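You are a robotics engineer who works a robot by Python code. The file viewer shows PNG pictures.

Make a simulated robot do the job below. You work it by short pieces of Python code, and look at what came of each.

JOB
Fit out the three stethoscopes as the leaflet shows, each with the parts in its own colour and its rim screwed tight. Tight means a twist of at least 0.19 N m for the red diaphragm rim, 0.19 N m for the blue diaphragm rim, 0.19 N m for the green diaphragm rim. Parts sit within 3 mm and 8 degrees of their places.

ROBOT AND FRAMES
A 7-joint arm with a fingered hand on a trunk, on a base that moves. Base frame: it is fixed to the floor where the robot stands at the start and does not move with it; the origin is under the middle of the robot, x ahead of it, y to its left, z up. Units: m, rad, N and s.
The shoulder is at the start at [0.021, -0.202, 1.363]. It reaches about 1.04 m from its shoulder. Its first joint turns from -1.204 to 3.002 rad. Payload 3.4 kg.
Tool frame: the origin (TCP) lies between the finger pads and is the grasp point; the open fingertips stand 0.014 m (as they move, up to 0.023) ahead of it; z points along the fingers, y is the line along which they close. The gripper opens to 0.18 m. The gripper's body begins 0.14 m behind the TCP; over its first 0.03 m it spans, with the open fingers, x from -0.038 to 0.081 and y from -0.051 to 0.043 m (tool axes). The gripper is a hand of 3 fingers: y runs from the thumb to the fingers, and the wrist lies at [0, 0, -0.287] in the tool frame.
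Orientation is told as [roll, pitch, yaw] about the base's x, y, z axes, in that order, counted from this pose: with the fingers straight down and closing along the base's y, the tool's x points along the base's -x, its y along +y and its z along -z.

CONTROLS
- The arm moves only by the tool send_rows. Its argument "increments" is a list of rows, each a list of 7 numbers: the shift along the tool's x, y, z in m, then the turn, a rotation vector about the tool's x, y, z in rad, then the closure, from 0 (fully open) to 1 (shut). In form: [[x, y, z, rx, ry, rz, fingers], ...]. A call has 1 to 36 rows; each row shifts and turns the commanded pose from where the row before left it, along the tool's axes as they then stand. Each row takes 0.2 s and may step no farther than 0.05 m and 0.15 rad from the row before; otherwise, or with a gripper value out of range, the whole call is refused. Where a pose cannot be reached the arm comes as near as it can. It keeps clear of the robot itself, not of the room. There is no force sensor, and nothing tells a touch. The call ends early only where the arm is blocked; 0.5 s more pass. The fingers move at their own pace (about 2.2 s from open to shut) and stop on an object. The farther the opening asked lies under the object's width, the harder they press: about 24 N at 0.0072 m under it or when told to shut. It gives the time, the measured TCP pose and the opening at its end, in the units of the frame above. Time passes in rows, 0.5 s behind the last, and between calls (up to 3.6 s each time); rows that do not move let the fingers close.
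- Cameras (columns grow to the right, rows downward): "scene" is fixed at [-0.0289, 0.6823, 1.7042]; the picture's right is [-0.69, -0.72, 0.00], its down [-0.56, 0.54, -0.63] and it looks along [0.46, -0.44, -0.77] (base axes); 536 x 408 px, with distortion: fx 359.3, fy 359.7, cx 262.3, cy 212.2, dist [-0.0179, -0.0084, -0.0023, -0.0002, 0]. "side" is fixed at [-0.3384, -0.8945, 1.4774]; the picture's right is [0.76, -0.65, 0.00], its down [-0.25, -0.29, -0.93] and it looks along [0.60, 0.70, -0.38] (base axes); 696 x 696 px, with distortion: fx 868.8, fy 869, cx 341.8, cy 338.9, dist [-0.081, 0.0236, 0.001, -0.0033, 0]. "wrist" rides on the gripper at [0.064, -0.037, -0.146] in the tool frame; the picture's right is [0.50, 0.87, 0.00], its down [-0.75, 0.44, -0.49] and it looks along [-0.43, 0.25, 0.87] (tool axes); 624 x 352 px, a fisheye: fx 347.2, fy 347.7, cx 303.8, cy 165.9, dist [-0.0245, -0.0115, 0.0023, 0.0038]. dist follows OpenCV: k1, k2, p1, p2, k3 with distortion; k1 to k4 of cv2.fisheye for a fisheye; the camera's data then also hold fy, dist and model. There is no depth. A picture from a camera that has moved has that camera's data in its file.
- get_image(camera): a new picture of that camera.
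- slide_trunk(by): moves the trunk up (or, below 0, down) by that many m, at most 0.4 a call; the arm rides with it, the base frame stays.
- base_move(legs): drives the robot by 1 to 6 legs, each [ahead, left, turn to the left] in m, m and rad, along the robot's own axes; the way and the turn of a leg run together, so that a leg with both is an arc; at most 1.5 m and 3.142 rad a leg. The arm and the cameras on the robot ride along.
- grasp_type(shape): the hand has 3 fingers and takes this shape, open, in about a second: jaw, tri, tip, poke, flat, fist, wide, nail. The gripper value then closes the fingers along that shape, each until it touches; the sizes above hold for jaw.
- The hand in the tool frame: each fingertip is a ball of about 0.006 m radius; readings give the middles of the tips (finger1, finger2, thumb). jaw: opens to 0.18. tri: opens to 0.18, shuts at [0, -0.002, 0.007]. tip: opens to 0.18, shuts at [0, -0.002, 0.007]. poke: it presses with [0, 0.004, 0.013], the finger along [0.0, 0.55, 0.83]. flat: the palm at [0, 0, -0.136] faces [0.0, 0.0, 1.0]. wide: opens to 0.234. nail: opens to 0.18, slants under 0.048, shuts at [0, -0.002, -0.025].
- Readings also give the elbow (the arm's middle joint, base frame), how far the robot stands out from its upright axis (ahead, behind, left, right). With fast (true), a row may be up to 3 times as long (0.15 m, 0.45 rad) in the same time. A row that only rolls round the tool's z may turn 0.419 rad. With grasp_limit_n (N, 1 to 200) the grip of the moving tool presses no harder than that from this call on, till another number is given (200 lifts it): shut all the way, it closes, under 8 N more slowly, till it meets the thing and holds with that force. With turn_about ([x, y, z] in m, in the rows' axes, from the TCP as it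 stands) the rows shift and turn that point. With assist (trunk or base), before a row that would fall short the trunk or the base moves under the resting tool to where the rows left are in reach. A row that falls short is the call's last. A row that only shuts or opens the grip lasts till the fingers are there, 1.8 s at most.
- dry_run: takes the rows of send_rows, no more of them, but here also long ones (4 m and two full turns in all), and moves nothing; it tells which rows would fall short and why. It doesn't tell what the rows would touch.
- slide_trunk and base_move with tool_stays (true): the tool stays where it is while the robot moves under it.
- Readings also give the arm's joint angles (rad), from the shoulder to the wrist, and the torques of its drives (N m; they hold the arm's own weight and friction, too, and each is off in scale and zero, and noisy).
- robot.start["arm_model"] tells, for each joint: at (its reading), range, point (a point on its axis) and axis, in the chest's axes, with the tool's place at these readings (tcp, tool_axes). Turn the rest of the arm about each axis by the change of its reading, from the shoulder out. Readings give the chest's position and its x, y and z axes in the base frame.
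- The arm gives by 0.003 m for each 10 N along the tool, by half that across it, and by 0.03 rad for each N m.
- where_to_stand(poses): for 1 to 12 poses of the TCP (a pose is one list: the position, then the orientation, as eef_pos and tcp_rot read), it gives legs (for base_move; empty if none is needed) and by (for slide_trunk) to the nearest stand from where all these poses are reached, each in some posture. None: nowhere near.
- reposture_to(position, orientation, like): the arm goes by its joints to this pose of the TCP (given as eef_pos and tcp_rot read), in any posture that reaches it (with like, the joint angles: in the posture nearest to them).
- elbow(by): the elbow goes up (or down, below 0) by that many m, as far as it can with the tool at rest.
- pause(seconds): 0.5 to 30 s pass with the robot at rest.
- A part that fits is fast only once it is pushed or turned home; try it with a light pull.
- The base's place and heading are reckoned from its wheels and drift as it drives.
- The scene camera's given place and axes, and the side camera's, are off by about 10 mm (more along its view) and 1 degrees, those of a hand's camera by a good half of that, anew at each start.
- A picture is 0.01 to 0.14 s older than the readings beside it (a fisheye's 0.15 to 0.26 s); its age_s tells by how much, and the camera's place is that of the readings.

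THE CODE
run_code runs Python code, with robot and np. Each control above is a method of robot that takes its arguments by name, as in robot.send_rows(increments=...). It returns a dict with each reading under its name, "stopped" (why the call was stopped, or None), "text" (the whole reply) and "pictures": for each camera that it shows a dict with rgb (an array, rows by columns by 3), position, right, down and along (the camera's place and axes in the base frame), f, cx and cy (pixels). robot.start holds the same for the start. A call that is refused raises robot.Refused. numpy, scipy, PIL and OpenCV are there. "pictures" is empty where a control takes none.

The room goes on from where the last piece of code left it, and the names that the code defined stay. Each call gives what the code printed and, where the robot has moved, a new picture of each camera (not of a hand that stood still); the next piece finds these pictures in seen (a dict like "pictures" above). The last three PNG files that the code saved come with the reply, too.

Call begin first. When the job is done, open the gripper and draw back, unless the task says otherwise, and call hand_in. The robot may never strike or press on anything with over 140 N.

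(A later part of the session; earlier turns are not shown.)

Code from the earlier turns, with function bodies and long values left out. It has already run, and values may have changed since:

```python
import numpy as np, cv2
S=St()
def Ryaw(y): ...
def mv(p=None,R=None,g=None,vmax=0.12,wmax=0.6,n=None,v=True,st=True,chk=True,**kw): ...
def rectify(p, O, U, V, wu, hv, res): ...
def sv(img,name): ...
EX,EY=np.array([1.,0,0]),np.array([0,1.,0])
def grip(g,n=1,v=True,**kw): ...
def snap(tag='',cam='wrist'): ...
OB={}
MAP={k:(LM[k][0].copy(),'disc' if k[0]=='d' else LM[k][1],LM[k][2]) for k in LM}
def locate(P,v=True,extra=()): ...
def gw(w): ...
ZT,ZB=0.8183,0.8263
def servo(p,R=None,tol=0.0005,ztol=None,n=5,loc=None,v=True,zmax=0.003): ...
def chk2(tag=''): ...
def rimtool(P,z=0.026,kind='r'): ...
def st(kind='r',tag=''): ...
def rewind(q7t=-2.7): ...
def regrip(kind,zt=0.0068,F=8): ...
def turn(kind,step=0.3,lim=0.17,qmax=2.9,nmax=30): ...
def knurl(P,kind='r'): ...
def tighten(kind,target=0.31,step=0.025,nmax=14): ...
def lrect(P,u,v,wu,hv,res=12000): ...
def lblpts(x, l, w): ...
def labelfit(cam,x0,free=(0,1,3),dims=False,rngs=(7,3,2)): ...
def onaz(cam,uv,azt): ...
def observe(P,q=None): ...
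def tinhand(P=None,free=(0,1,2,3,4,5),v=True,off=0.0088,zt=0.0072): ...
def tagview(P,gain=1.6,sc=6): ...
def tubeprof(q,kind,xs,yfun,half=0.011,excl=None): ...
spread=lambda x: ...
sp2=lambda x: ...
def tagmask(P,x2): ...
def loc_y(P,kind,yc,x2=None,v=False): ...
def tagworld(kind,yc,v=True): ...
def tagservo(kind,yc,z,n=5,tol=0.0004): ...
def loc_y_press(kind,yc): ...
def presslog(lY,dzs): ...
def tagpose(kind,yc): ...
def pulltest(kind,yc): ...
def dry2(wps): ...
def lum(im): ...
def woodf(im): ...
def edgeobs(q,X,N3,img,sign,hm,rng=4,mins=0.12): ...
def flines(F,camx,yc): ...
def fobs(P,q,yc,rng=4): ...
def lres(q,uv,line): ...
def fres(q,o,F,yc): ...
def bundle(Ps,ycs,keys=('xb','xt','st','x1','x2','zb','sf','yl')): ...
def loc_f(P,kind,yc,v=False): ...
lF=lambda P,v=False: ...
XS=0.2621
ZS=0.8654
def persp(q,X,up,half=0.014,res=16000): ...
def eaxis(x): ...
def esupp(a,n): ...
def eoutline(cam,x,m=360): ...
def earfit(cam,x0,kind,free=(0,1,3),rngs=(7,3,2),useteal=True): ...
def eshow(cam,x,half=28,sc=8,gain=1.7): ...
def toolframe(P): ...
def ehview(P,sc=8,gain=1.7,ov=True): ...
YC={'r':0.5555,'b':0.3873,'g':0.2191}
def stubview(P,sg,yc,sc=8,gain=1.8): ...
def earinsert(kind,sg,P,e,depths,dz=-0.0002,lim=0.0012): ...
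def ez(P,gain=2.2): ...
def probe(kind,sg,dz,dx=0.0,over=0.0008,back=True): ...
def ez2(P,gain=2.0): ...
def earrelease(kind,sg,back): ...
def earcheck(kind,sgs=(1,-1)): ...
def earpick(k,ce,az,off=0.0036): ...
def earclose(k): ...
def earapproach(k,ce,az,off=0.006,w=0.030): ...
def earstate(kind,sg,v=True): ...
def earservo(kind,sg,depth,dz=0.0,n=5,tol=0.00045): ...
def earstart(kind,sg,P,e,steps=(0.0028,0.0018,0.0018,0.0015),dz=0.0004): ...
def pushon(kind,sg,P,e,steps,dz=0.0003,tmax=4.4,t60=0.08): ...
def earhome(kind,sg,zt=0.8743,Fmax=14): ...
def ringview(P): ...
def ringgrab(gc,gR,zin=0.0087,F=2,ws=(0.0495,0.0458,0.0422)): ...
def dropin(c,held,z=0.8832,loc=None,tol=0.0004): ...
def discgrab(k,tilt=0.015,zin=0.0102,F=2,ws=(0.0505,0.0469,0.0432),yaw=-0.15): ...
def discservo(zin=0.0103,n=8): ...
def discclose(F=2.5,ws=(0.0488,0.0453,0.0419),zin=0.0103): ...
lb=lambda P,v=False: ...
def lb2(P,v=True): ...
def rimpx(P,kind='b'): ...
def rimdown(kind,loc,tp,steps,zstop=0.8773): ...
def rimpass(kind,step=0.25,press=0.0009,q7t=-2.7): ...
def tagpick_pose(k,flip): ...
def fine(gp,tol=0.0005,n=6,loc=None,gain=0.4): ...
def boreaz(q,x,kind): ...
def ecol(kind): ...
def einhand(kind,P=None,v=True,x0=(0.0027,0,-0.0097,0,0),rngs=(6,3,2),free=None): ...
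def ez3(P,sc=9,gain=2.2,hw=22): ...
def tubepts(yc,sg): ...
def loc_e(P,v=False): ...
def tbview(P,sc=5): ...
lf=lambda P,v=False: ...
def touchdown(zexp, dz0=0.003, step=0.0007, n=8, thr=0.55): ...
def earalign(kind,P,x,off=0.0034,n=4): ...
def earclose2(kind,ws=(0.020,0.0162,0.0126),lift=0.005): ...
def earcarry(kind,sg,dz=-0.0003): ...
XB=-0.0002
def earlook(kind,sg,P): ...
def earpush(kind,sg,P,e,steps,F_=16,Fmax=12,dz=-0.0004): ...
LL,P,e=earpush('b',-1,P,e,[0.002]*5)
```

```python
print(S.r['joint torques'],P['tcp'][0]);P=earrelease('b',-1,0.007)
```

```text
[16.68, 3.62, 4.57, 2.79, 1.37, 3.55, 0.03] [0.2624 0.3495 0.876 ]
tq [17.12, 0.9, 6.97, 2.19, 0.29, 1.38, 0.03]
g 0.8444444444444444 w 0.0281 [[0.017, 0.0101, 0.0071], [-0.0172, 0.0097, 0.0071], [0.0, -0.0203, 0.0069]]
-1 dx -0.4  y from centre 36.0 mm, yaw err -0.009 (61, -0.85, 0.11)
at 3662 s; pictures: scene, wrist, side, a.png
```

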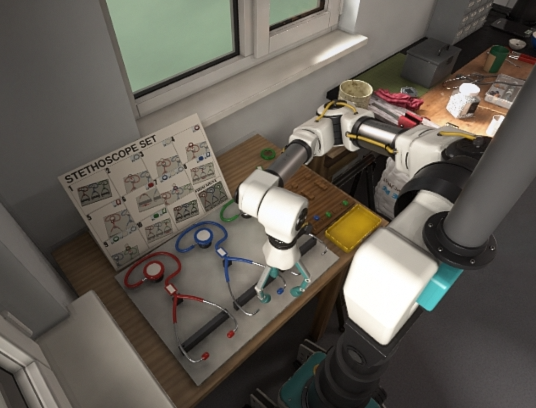

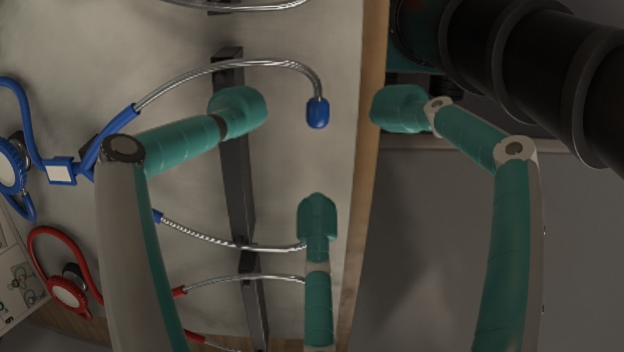

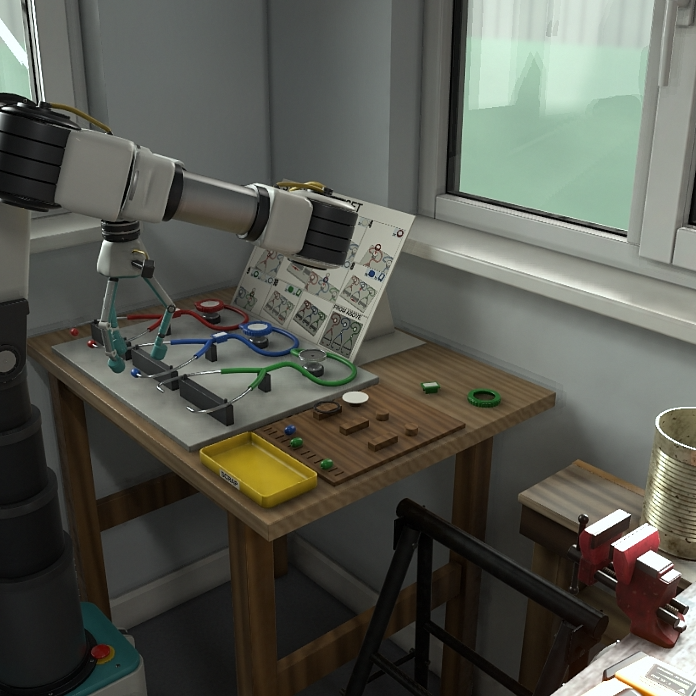

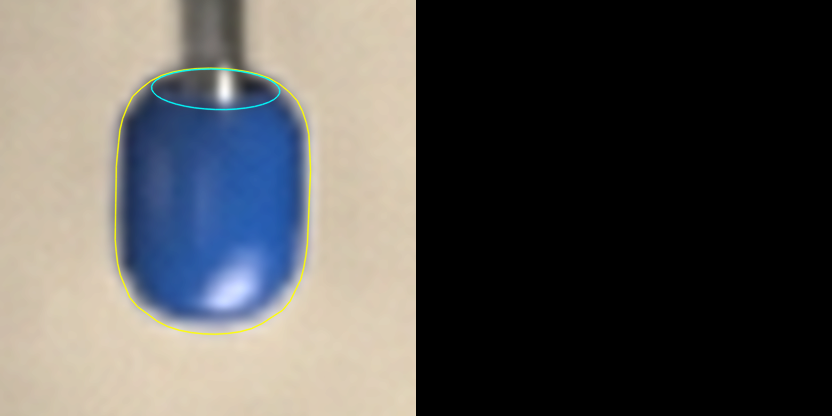

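```python
mv([S.p[0],S.p[1],0.915],vmax=0.05,v=False);grip(gw(0.04),2,v=False);mv([0.36,0.20,0.915],Ryaw(2.0),v=False)
def earpick(k,ce,az,off=0.0036,dz=0.0,w=0.026,yaw0=2.618):
    ce=np.array([ce[0],ce[1],ZB+0.007]);MAP[k]=(ce,k[1],0.009);gR=Ryaw(yaw0+az);a=np.array([np.cos(az+yaw0-2.618),np.sin(az+yaw0-2.618),0]);gp=ce-off*a+[0,0,0.0097+dz]
    if np.linalg.norm(S.p[:2]-gp[:2])>0.02: mv([gp[0],gp[1],0.90],gR,vmax=0.1,v=False)
    grip(gw(w),2,v=False,grasp_limit_n=3);mv([gp[0],gp[1],0.868],gR,vmax=0.04,v=False)
    servo(gp+[0,0,0.02],gR,tol=0.0008,ztol=0.001,n=3,zmax=0.006)
    mv(S.p-[0,0,0.0195],vmax=0.015,v=False);P=snap();locate(P,False);P=fine(gp,tol=0.0006,n=5,gain=0.55);locate(P);print(P['tcp'][0],gp,S.r['joint torques'])
    return P
P=earpick('eb1',[0.3752,0.0705],0.2,dz=0.0006);P,x=einhand('b',P,x0=(0.0036,0,-0.0103,0,0));sv(ehview(P),'a.png')
```

```text
servo err mm [-1.88  1.82 -2.41] mrad [ 1.8  2.4 -1.7]
  servo err mm [ 1.06 -0.49  1.22] mrad [ 1.4  1.9 -2.3]
  servo err mm [-0.49 -0.24  0.02] mrad [ 1.6  2.3 -3.3]
  fine [-0.92 -0.39 -0.62]
  fine [ 0.58  0.2  -0.05]
  fine [-0.44 -0.17 -0.01]
  loc {'eg1': 0.2} d [ 0.5  0.5 -0.8 -0.5  0.3  1. ]
[0.3721 0.07   0.8436] [0.3717 0.0698 0.8436] [13.13, 3.18, 8.65, 2.01, 0.62, 0.04, 0.02]
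ear in hand (array([  3.57,  -0.35, -10.3 ]), 0.049) (64, 0.09, 0.12) w 0.0251 [19.8 19.1 19.1]
at 3703 s; pictures: scene, wrist, side, a.png
```

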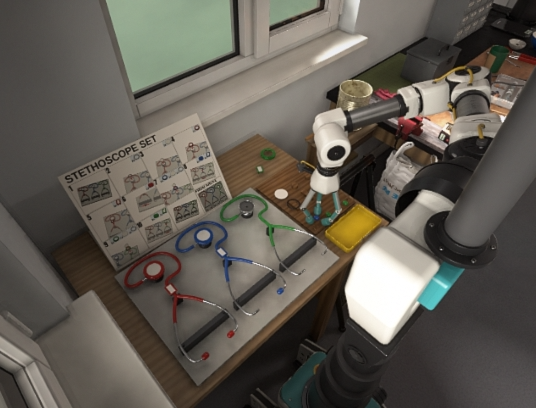

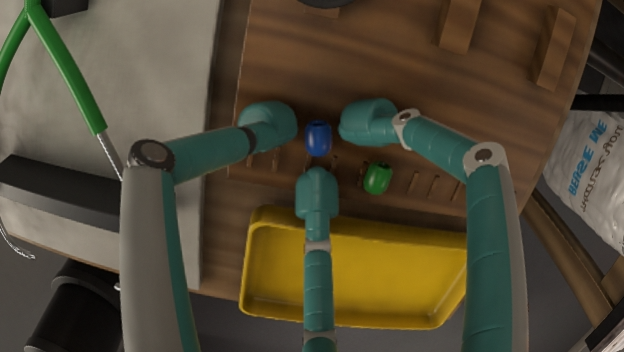

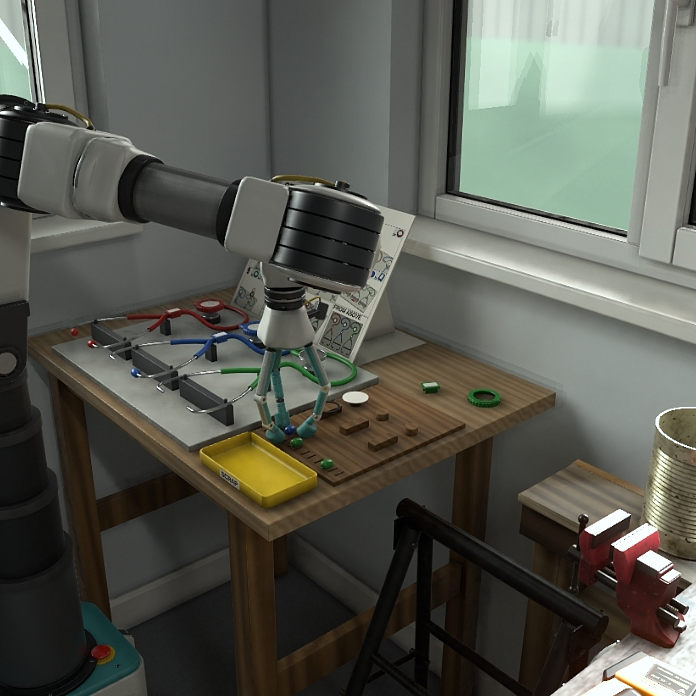

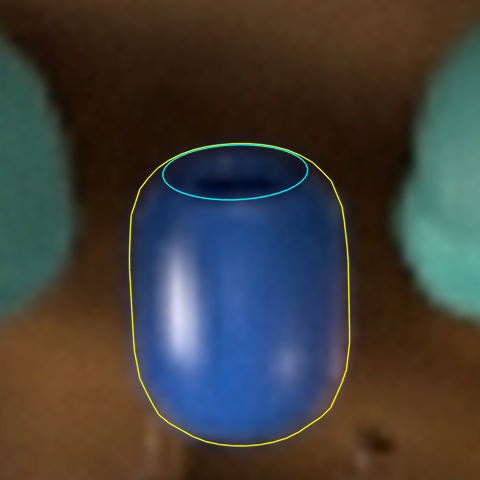

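```python
MAP.pop('eb1');OB.pop('eb1',None);LL=[]
for w in (0.020,0.0162):
    grip(gw(w),2,v=False,grasp_limit_n=2);LL.append(einhand('b',x0=(0.003,0,-0.0103,0,0))[0])
mv(S.p+[0,0,0.004],vmax=0.01,v=False);P,x=einhand('b',x0=(0.003,0,-0.0103,0,0));LL.append(P)
if abs(x[0]-LL[1]['ex'][0])<0.001:
    mv(S.p+[0.026,-0.004,0],vmax=0.02,v=False);P,x=einhand('b',x0=(0.003,0,-0.0103,0,0));LL.append(P);print(locate(P)[0],S.r['eef_pos'])
sv(np.hstack([ez3(p_,7,2.0,26) for p_ in LL]),'a.png')
```

```text
ear in hand (array([  3.48,  -0.36, -10.3 ]), 0.016) (57, 0.13, 0.14) w 0.0201 [15.9 17.2 16.6]
ear in hand (array([  2.34,   0.45, -10.3 ]), 0.0) (23, 0.29, 0.06) w 0.0173 [11.7 12.4 14.1]
ear in hand (array([  2.67,   0.48, -10.3 ]), 0.0) (23, 0.25, 0.05) w 0.0174 [12.6 12.4 14.1]
ear in hand (array([  2.84,   0.1 , -10.3 ]), 0.0) (28, 0.13, 0.14) w 0.0142 [12.9 12.5 14.1]
  loc {'eg1': 0.3} d [ 0.4 -1.6  0.1 -1.   0.6 -0. ]
[0.3971 0.0668 0.8474] [0.3966, 0.0664, 0.8476]
at 3713 s; pictures: scene, wrist, side, a.png
```

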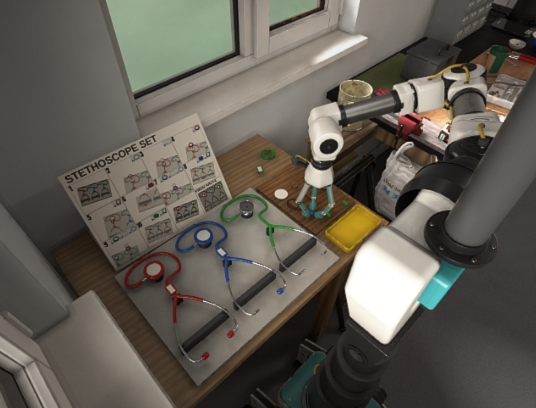

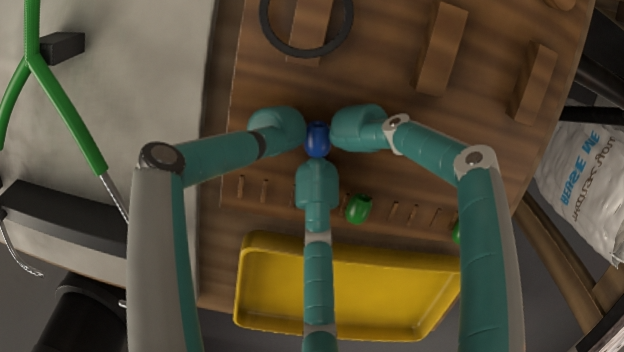

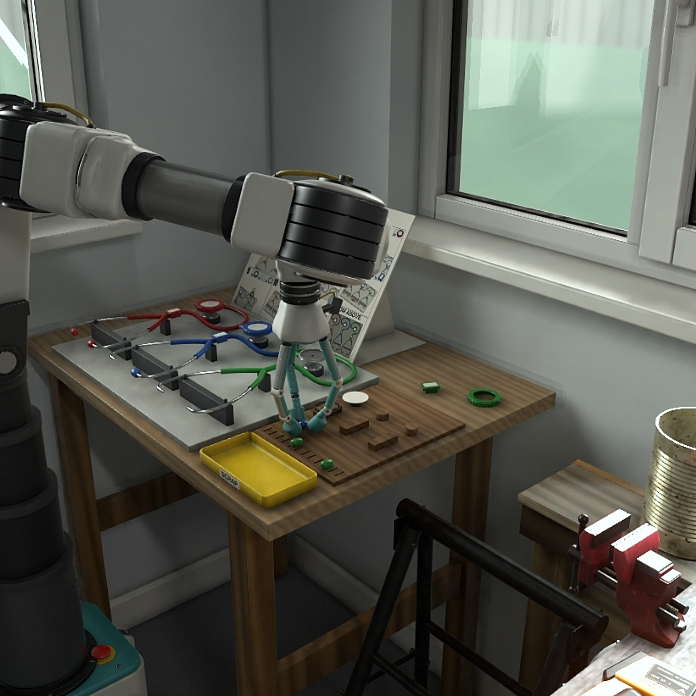

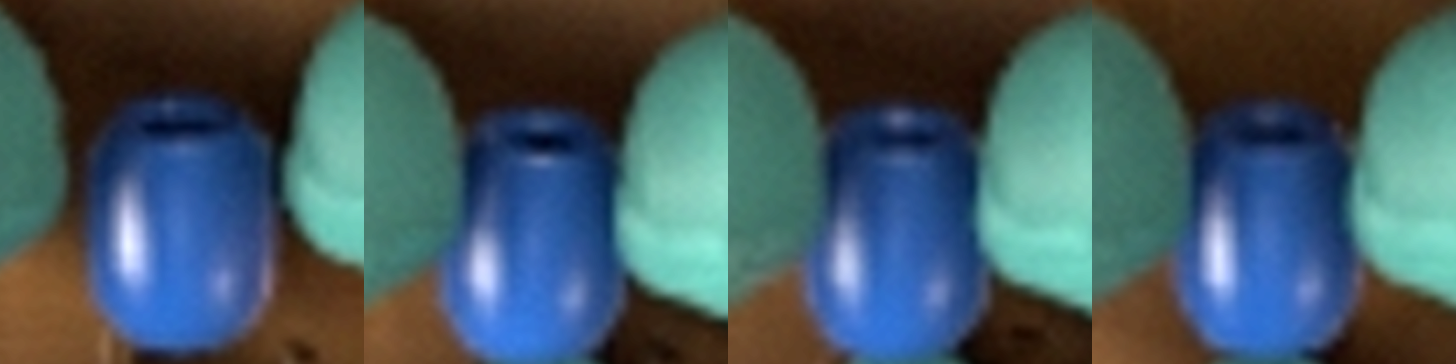

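```python
def earregrip(kind,zb=ZB,press=0.0006):
    ok=touchdown(zb+0.0163,dz0=0.0022,n=9);cz=S.p[2];assert ok
    mv(S.p+[0,0,0.0012],n=3,v=False);grip(gw(0.024),2,v=False);mv(S.p+[0,0,0.0008],n=3,v=False)
    P,x=einhand(kind,x0=(0.003,0,-0.0097,0,0));LL=[P]
    L2,P,x=earalign(kind,P,x,off=0.0036);LL+=L2
    mv([S.p[0],S.p[1],cz-press],n=4,v=False);print(S.r['eef_pos'],S.r['joint torques']);P,x=einhand(kind,x0=(0.003,0,-0.009,0,0));LL.append(P)
    return LL
LL=earregrip('b');sv(np.hstack([ehview(p_,6) for p_ in LL]),'a.png')
```

```text
cz 0.8469 ez 0.844 [-0.21  0.06 -0.09  0.25 -0.06  0.04 -0.01]
  cz 0.8462 ez 0.843 [-0.47 -0.11 -0.41  0.09  0.   -0.14 -0.02]
  cz 0.8455 ez 0.8435 [-0.7  -0.37 -0.26  0.04  0.02 -0.17  0.  ]
  cz 0.8448 ez 0.8435 [-0.62  0.16 -0.29  0.03 -0.03 -0.12  0.01]
  cz 0.8441 ez 0.8434 [-1.03 -0.46 -0.99  0.29  0.11 -0.15  0.  ]
ear in hand (array([ 2.37, -0.07, -9.7 ]), -0.004) (64, 0.17, 0.1) w 0.0225 [18.4 18.1 18.5]
ear in hand (array([ 3.85, -1.17, -9.5 ]), -0.019) (59, 0.12, 0.09) w 0.0223 [18.4 18.1 18.5]
ear in hand (array([ 4.21,  0.46, -9.5 ]), -0.057) (64, 0.07, 0.18) w 0.0223 [18.4 18.1 18.5]
ear in hand (array([ 3.88,  0.45, -9.5 ]), 0.037) (64, 0.06, 0.12) w 0.0223 [18.4 18.1 18.5]
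[0.3952, 0.0668, 0.8424] [12.44, 2.65, 7.51, 1.46, 0.35, -0.11, -0.04]
ear in hand (array([ 3.3 , -0.41, -9.  ]), 0.002) (64, 0.1, 0.12) w 0.0236 [18.4 18.8 18.8]
at 3750 s; pictures: scene, wrist, side, a.png
```

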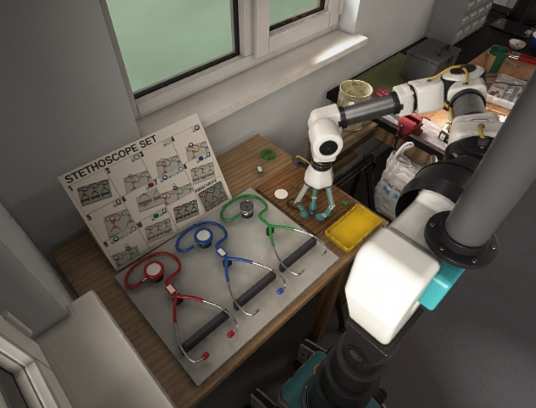

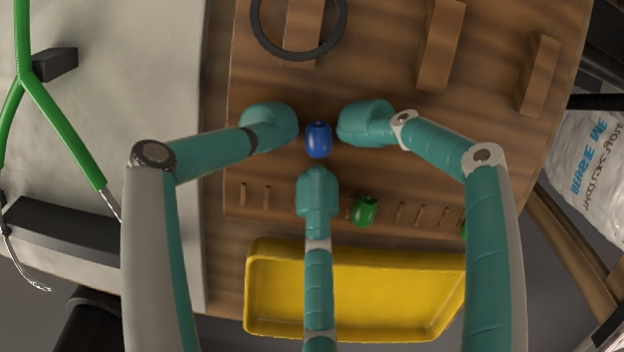

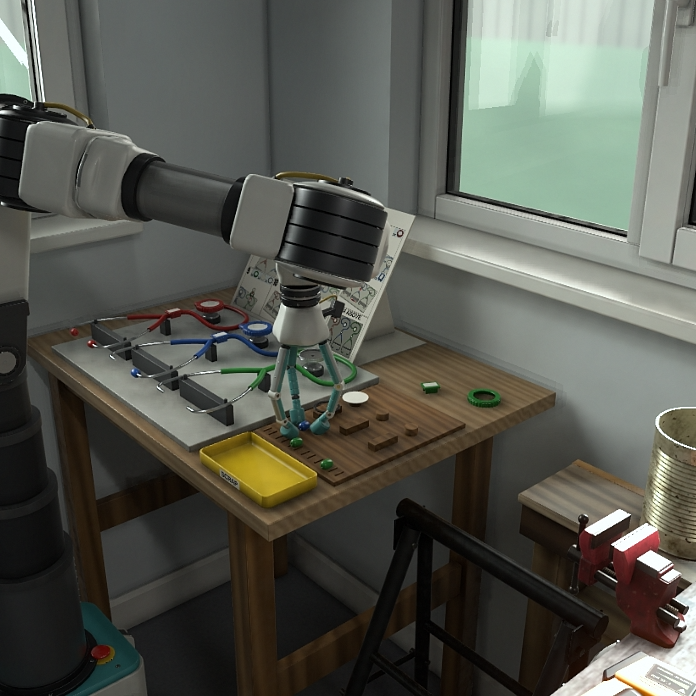

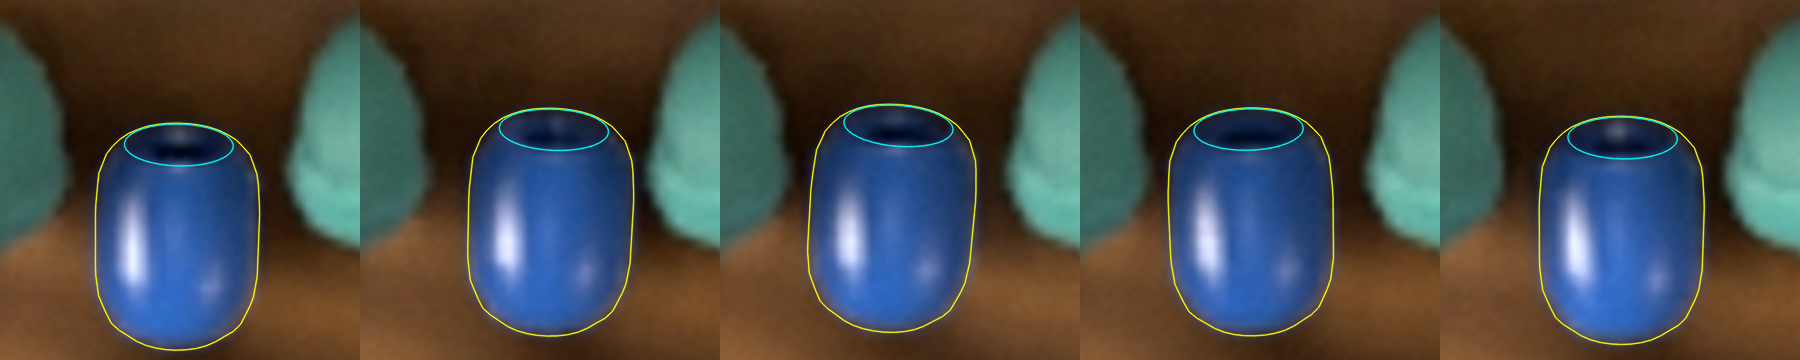

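```python
LL=earclose2('b',lift=0.008);sv(np.hstack([ez3(p_,7,2.0,26) for p_ in LL]),'a.png');print(S.r['eef_pos'])
```

```text
ear in hand (array([ 2.03, -0.18, -9.7 ]), 0.016) (27, 0.33, 0.06) w 0.0194 [12.8 11.3 13.7]
ear in hand (array([ 2.03, -0.22, -9.7 ]), 0.0) (22, 0.27, 0.08) w 0.0185 [13.3 11.3 13.2]
ear in hand (array([ 2.02, -0.24, -9.7 ]), 0.0) (22, 0.3, 0.07) w 0.018 [13.3 11.3 13.2]
ear in hand (array([ 2.21,  0.18, -9.7 ]), 0.0) (24, 0.36, 0.08) w 0.0174 [12.6 11.1 13.7]
ear in hand (array([ 2.14,  0.14, -9.7 ]), 0.0) (23, 0.4, 0.11) w 0.0174 [12.6 11.1 13.7]
[0.3981, 0.068, 0.8486]
at 3760 s; pictures: scene, wrist, side, a.png
```

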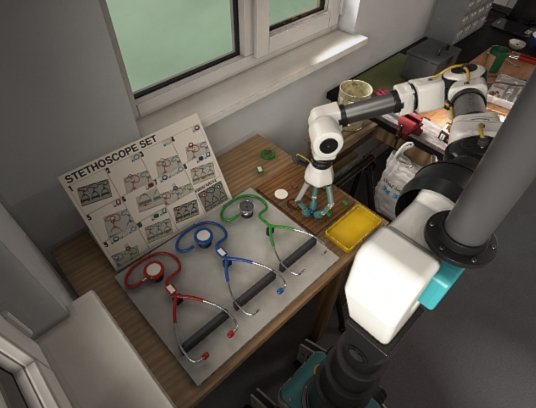

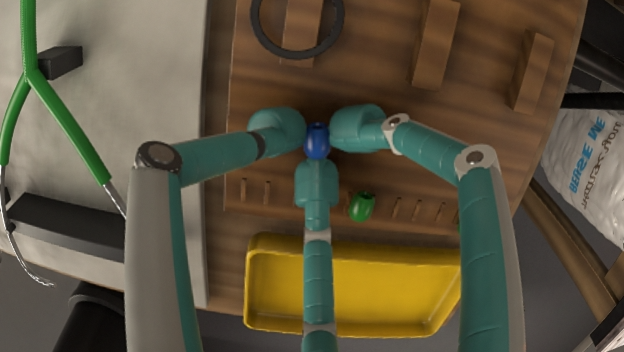

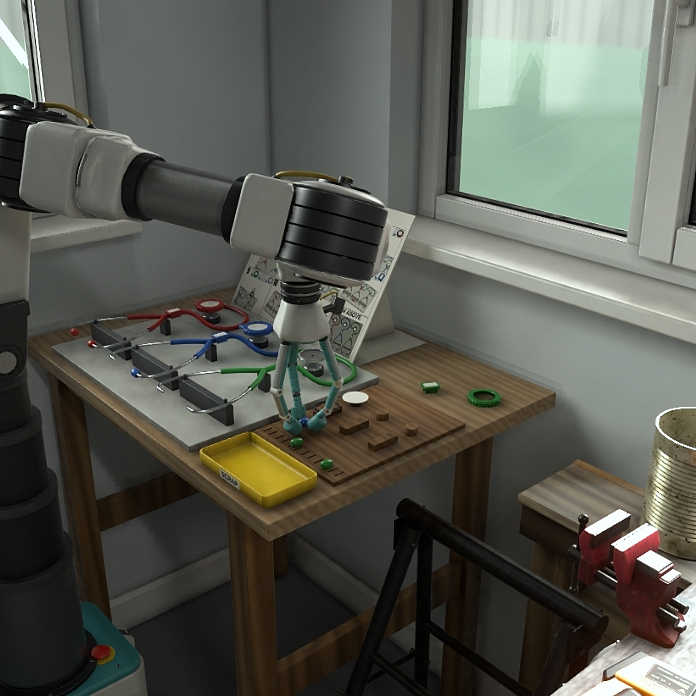

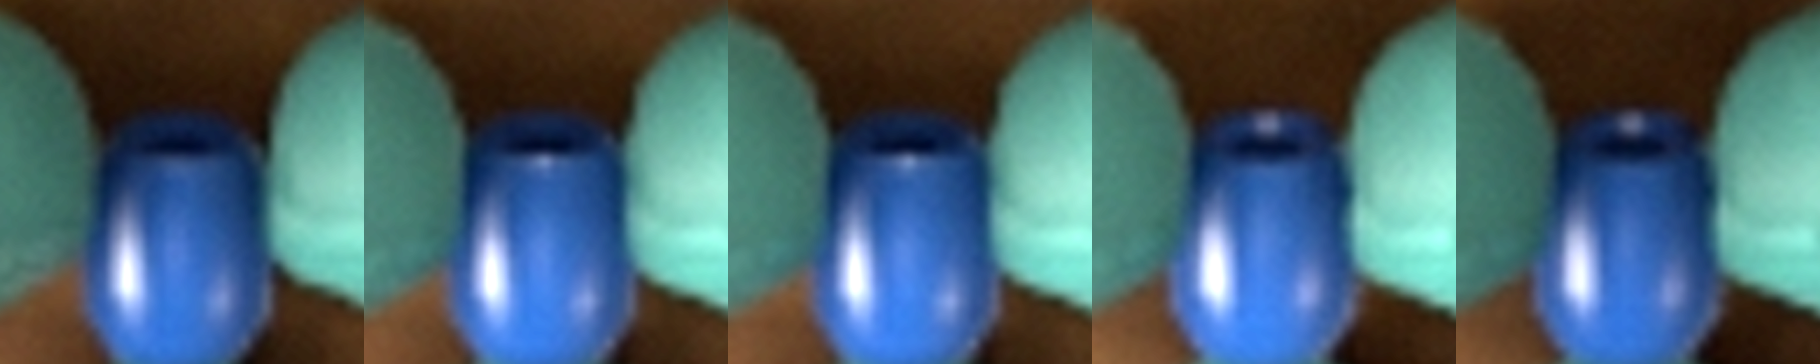

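```python
XB=0.0
LL,P,e=earcarry('b',1)
sv(np.hstack([ez3(p_,6,2.0,26) for p_ in LL]),'a.png');sv(stubview(P,1,YC['b']),'b.png')
```

```text
ear in hand (array([ 2.54, -0.33, -9.7 ]), 0.0) (26, -0.3, 0.07) w 0.0145 [13.3 11.5 13.1]
ear in hand (array([ 2.44, -0.22, -9.7 ]), 0.0) (25, -0.63, 0.09) w 0.0158 [12.7 11.5 13.1]
 tcp [0.2625 0.4051 0.8885] hand [ 2.4 -0.5] 0.0 | bore dx,depth,dz [ 0.85 -7.08 13.41] w 0.016 tq [18.26, -1.52, 9.25, 1.79, 0.66, 0.07, 0.05]
 tcp [0.2621 0.4084 0.877 ] hand [ 2.4 -0.5] 0.0 | bore dx,depth,dz [ 0.45 -3.8   1.9 ] w 0.016 tq [18.18, -1.49, 9.12, 2.12, 0.65, 0.06, 0.03]
 tcp [0.2613 0.4081 0.8747] hand [ 2.4 -0.5] 0.0 | bore dx,depth,dz [-0.43 -4.15 -0.37] w 0.016 tq [17.72, -1.74, 9.02, 2.22, 0.69, 0.1, 0.04]
at 3787 s; pictures: scene, wrist, side, a.png, b.png
```

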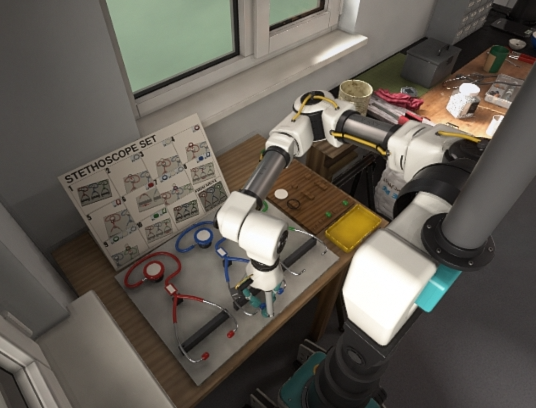

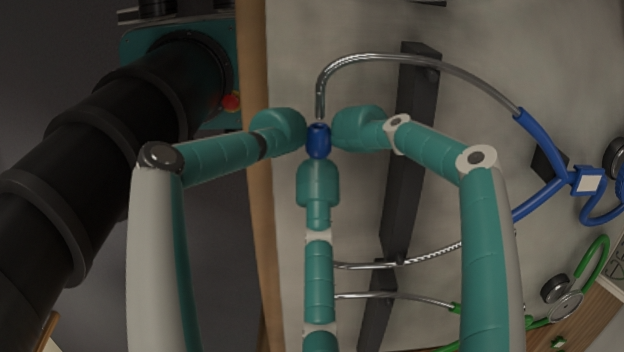

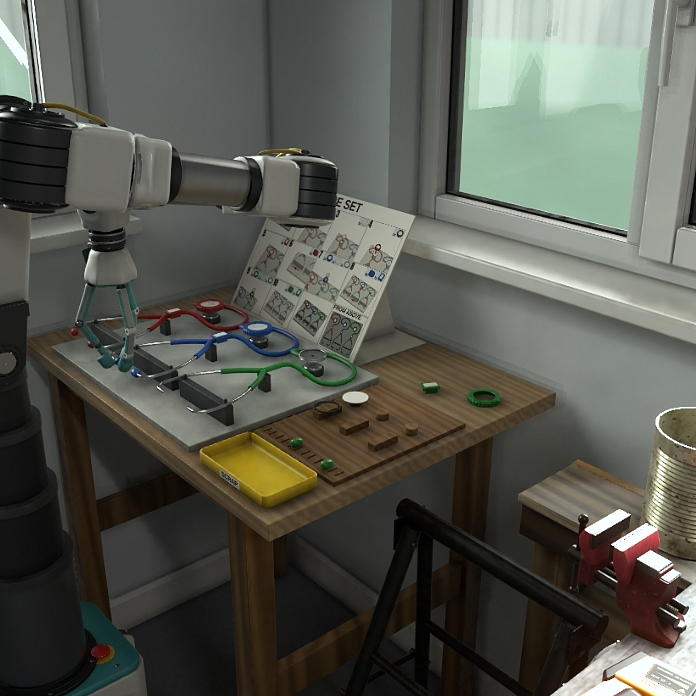

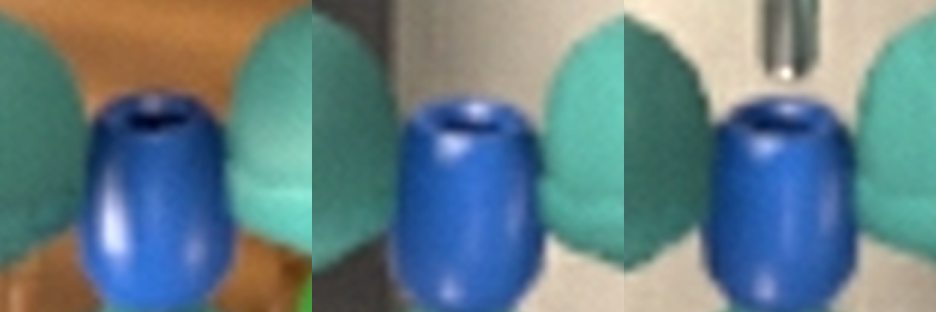

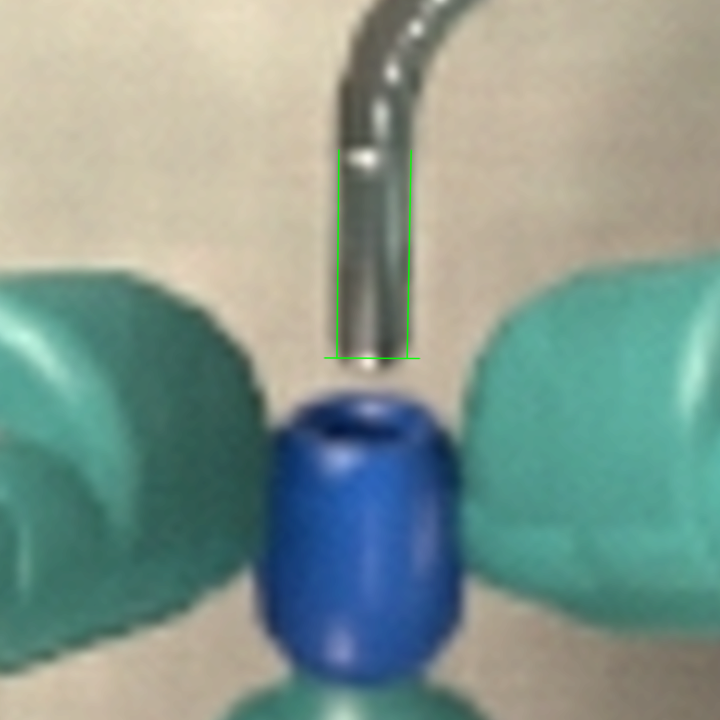

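```python
P0=P
LL,P,e=earstart('b',1,P,e,steps=(0.0022,0.0018,0.0016,0.0016,0.0015),dz=-0.0003)
sv(np.hstack([ez3(p_,5,2.2,30) for p_ in [P0]+LL]),'a.png');print(S.r['fingertips'])
```

```text
tcp [0.2611 0.4117 0.8737] hand [ 2.2 -0.6] 0.0 | bore dx,depth,dz [-0.39 -0.71 -1.38] w 0.0162 tq [18.09, -1.91, 9.18, 2.44, 0.79, -0.01, 0.03]
 tcp [0.2614 0.4132 0.8748] hand [ 1.7 -0.7] 0.0 | bore dx,depth,dz [-0.09  0.32 -0.32] w 0.0168 tq [18.1, -2.1, 9.76, 2.22, 0.6, -0.29, 0.05]
 tcp [0.261  0.4139 0.8749] hand [ 1.4 -0.6] 0.0 | bore dx,depth,dz [-0.57  0.72 -0.24] w 0.0163 tq [17.93, -2.25, 10.03, 2.19, 0.8, -0.41, 0.02]
 tcp [0.2613 0.4146 0.8749] hand [ 1.2 -0.5] 0.0 | bore dx,depth,dz [-0.35  1.25 -0.16] w 0.0162 tq [17.91, -2.9, 10.33, 1.79, 0.43, -0.66, 0.02]
 tcp [0.2616 0.4162 0.8751] hand [ 1.1 -0.3] 0.0 | bore dx,depth,dz [-0.27  2.72 -0.04] w 0.0169 tq [18.01, -2.42, 10.51, 2.33, 0.48, -0.71, 0.0]
[[0.0113, 0.0076, 0.0062], [-0.0099, 0.0066, 0.0067], [0.0007, -0.0129, 0.0063]]
at 3807 s; pictures: scene, wrist, side, a.png
```

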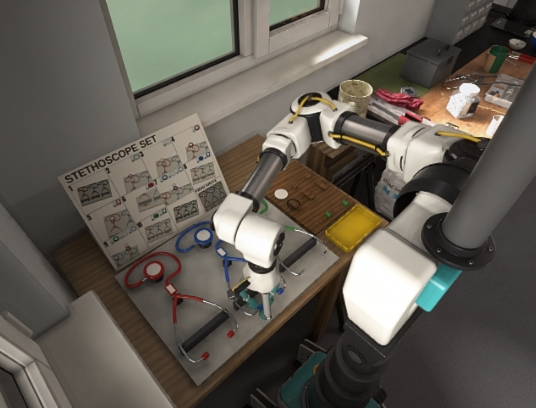

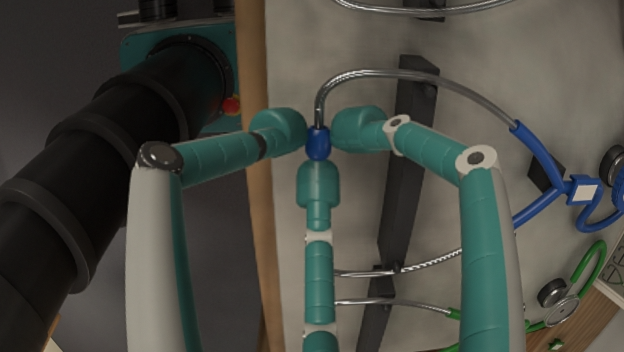

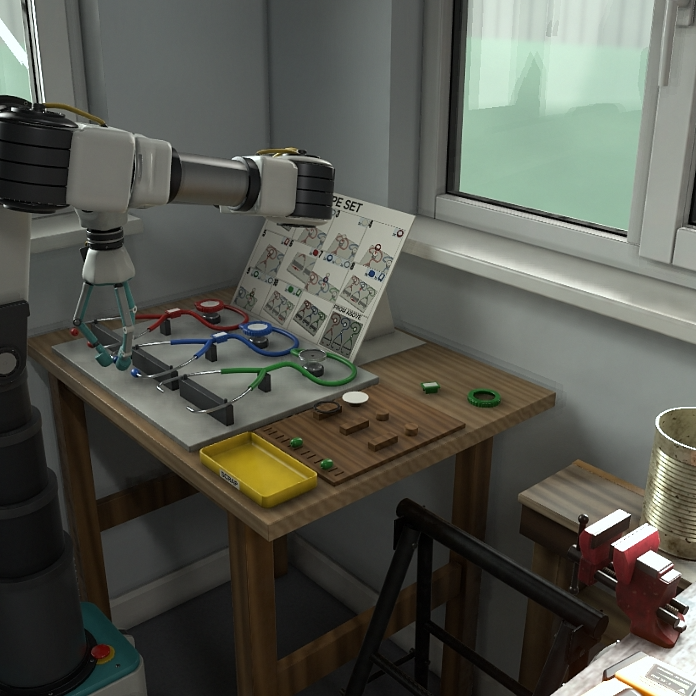

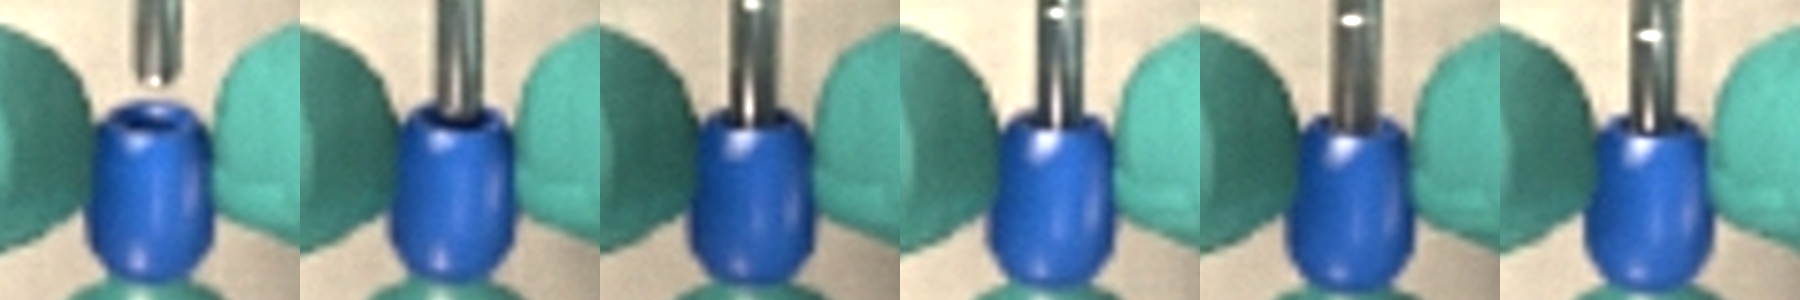

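```python
def earramp(kind,sg,P,e,plan=((3,0.0018),(3,0.0015),(5,0),(7,0.0008),(10,0.0015),(14,0.0015),(14,0.0018)),dz=-0.0004):
    LL=[];last=3
    for F_,dy in plan:
        if F_==3 and P['ex'][0]<-0.0012: continue
        if F_!=last: grip(S.g,1,v=False,grasp_limit_n=F_);last=F_
        if dy: mv(S.p+[np.clip(-0.4*e[0],-0.0003,0.0003),sg*dy,np.clip((dz-e[2])*0.5,-0.0004,0.0004)],n=4,v=False)
        P,e2=earlook(kind,sg,P);LL.append(P)
        if e2 is None: break
        e=e2
        if e[2]>0.001 or P['ex'][0]<-0.0045: print('stop');break
    return LL,P,e
LL,P,e=earramp('b',1,P,e)
sv(np.hstack([ez3(p_,4,2.2,34) for p_ in LL]),'a.png')
```

```text
tcp [0.2618 0.4177 0.875 ] hand [ 0.3 -0.1] dx,depth,dz [-0.3  3.3 -0.1] F 4.1 r [12.1 12.3 12.7] w 0.016
 tcp [0.262  0.4185 0.8745] hand [-0.7 -0.1] dx,depth,dz [-0.   3.2 -0.6] F 5.0 r [11.7 12.6 12.7] w 0.0162
 tcp [0.2619 0.4184 0.8746] hand [-0.5 -0.3] dx,depth,dz [-0.   3.3 -0.5] F 4.7 r [11.7 12.9 12.3] w 0.0166
 tcp [0.2615 0.4187 0.8747] hand [-0.5 -0.6] dx,depth,dz [-0.   3.6 -0.4] F 6.5 r [11.7 12.1 12.3] w 0.0163
 tcp [0.2613 0.4199 0.8751] hand [-1.4 -0.7] dx,depth,dz [-0.1  3.9 -0. ] F 9.2 r [11.7 12.2 11.1] w 0.0167
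 tcp [0.2614 0.4217 0.8747] hand [-0.6 -0.8] dx,depth,dz [ 0.1  6.6 -0.4] F 7.3 r [12.3 10.8 11.1] w 0.0162
no fit
at 3835 s; pictures: scene, wrist, side, a.png
```

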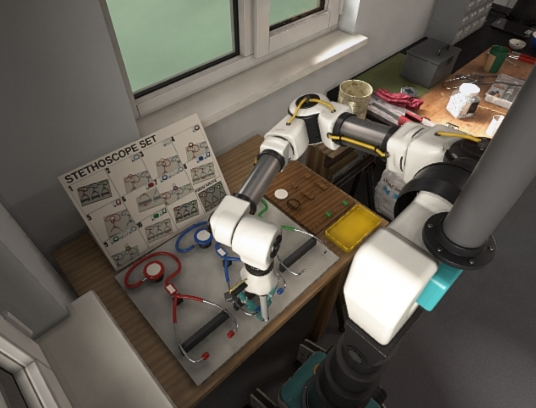

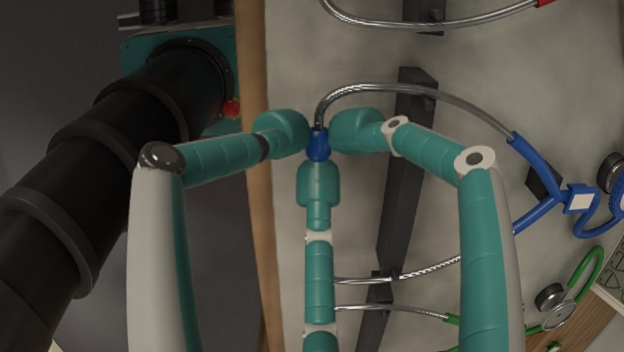

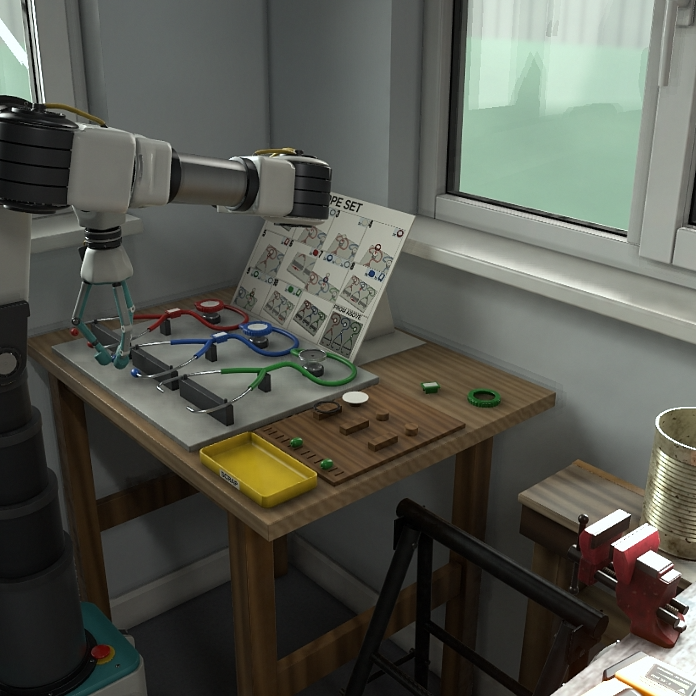

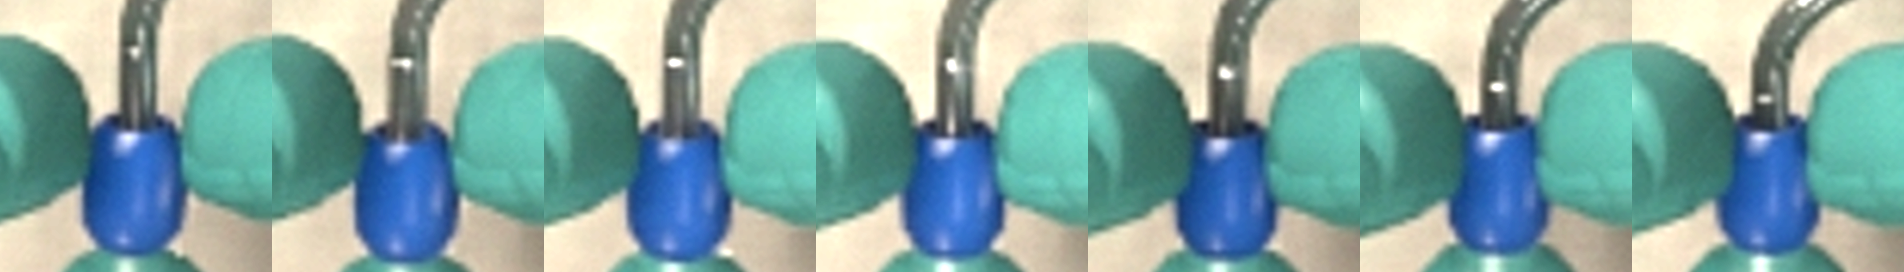

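```python
def earlook(kind,sg,P):
    x_=P['ex'] if P.get('ex') is not None else np.array([-0.0008,-0.0005,-0.0097,0,0])
    P=snap();pt,Rt=loc_f(P,kind,YC[kind]);M=toolframe(P)[1];P,x=einhand(kind,P,False,x0=np.r_[x_[:3],0,0],free=(0,1))
    if x is None:
        im=ecol(kind)(P['rgb'][132:150,312:324]).mean()
        if im<15: print('no fit, tip gone?',im);return P,None
        x=x_;P['ex']=x;print('  (old fit)',round(im))
    cw=pt+Rt@M.T@x[:3];e=np.array([cw[0]-XS-XB,sg*(cw[1]-YC[kind])+0.009-0.0363,cw[2]-ZS]);P['e']=e;F=np.hypot(S.r['joint torques'][5]-0.08,S.r['joint torques'][4]-0.67)
    print(' tcp',np.round(pt,4),'hand',np.round(x[:2]*1000,1),'dx,depth,dz',np.round(e*1000,1),'F %.1f'%(F/0.297),'r',np.round(np.hypot(*np.array(S.r['fingertips'])[:,:2].T)*1000,1),'w',S.r['gripper_width'])
    return P,e
P,e=earlook('b',1,P)
LL,P,e=earpush('b',1,P,e,[0.0018]*5)
sv(np.hstack([ez3(p_,5,2.2,34) for p_ in LL]),'a.png');print(S.p)
```

```text
(old fit) 33
 tcp [0.2618 0.4239 0.8746] hand [-0.8 -0.5] dx,depth,dz [ 0.1  8.5 -0.5] F 7.4 r [11.6 10.8 11.1] w 0.0166
 tcp [0.2616 0.4244 0.8749] hand [-0.6 -0.5] dx,depth,dz [-0.   9.2 -0.2] F 8.8 r [11.6 11.3 11.1] w 0.0166
 tcp [0.2619 0.4255 0.875 ] hand [-1.4 -0.1] dx,depth,dz [-0.2  9.5 -0.1] F 11.0 r [10.8 11.3 11.1] w 0.0166
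  (old fit) 30
 tcp [0.2615 0.4262 0.8746] hand [-1.4 -0.1] dx,depth,dz [-0.5 10.2 -0.5] F 13.6 r [11.4 11.1 11.2] w 0.0173
[0.2622 0.4324 0.8784]
at 3850 s; pictures: scene, wrist, side, a.png
```

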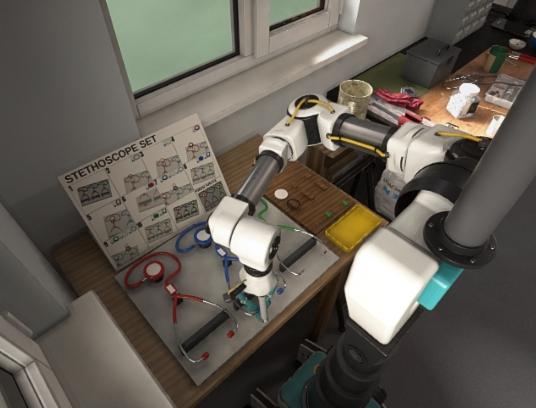

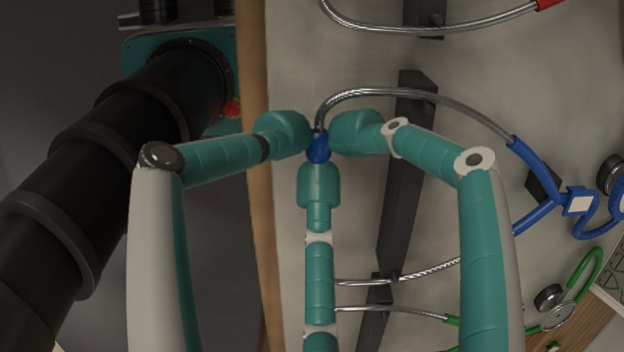

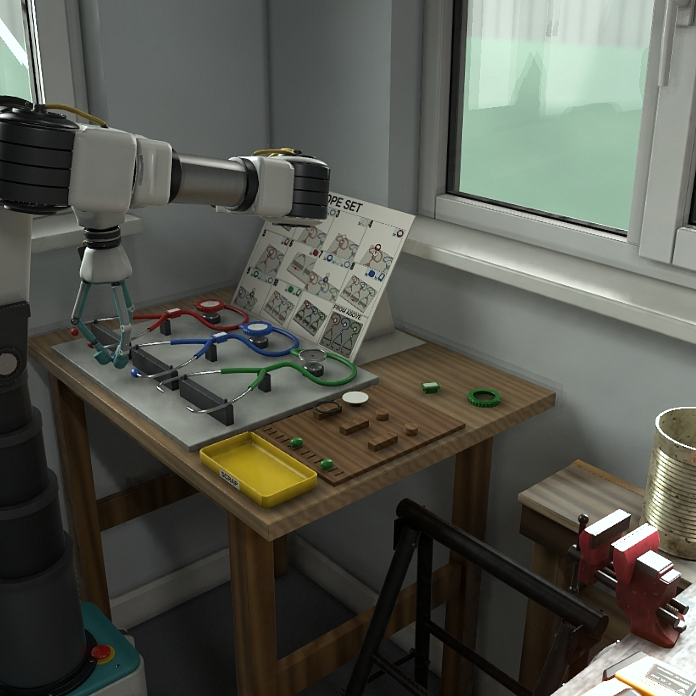

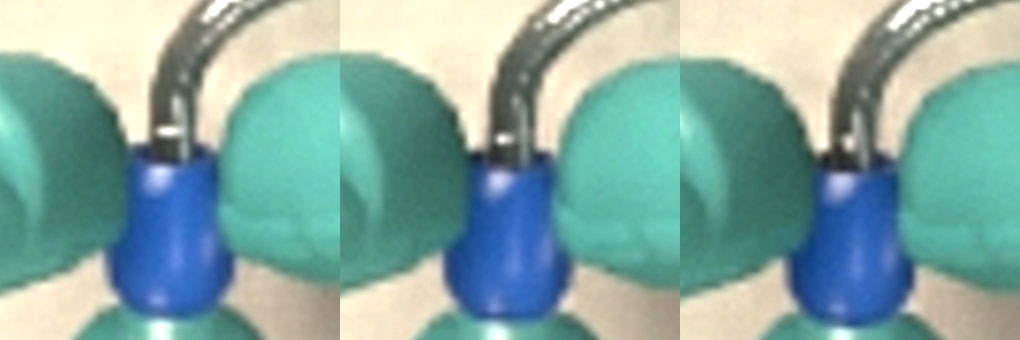

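```python
P=earrelease('b',1,0.0085)
def pairview(kind):
    yc=YC[kind];mv([XS+0.012,yc,0.905],Ryaw(2.618),g=gw(0.10),v=False);P=snap('pair'+kind);loc_f(P,kind,yc);ys=[]
    for sg in (1,-1):
        x,n=earfit(P['q'],[XS,yc+sg*0.0372,ZS,sg*np.pi/2],kind);ys.append(x);print(kind,sg,np.round(x,4),n)
    print(' half spacing mm',round((ys[0][1]-ys[1][1])*500,2))
    cc=np.array([XS+0.005,yc,ZS]);return P,np.clip(rectify(P['q'],cc,-EY,-EX,0.16,0.04,8000)*1.5,0,255).astype(np.uint8)
mv([S.p[0],S.p[1],0.91],vmax=0.05,v=False)
Pb,ib=pairview('b');Pr,ir=pairview('r');sv(np.vstack([ib,ir]),'b.png')
```

```text
tq [17.79, -2.31, 9.68, 1.41, 0.38, -0.7, 0.05]
g 0.8444444444444444 w 0.0282 [[0.0174, 0.0099, 0.007], [-0.0177, 0.01, 0.007], [0.0004, -0.0196, 0.0068]]
1 dx -0.2  y from centre 37.6 mm, yaw err 0.014 (63, -0.82, 0.1)
b 1 [0.2612 0.426  0.8654 1.5704 0.    ] (64, -0.7, 0.11)
b -1 [ 0.2612  0.3498  0.8654 -1.5623  0.    ] (64, -0.7, 0.11)
 half spacing mm 38.1
r 1 [0.2616 0.5931 0.8654 1.5721 0.    ] (64, -0.72, 0.1)
r -1 [ 0.2617  0.5171  0.8654 -1.5794  0.    ] (64, -0.77, 0.07)
 half spacing mm 37.97
at 3882 s; pictures: scene, wrist, side, a.png, b.png
```

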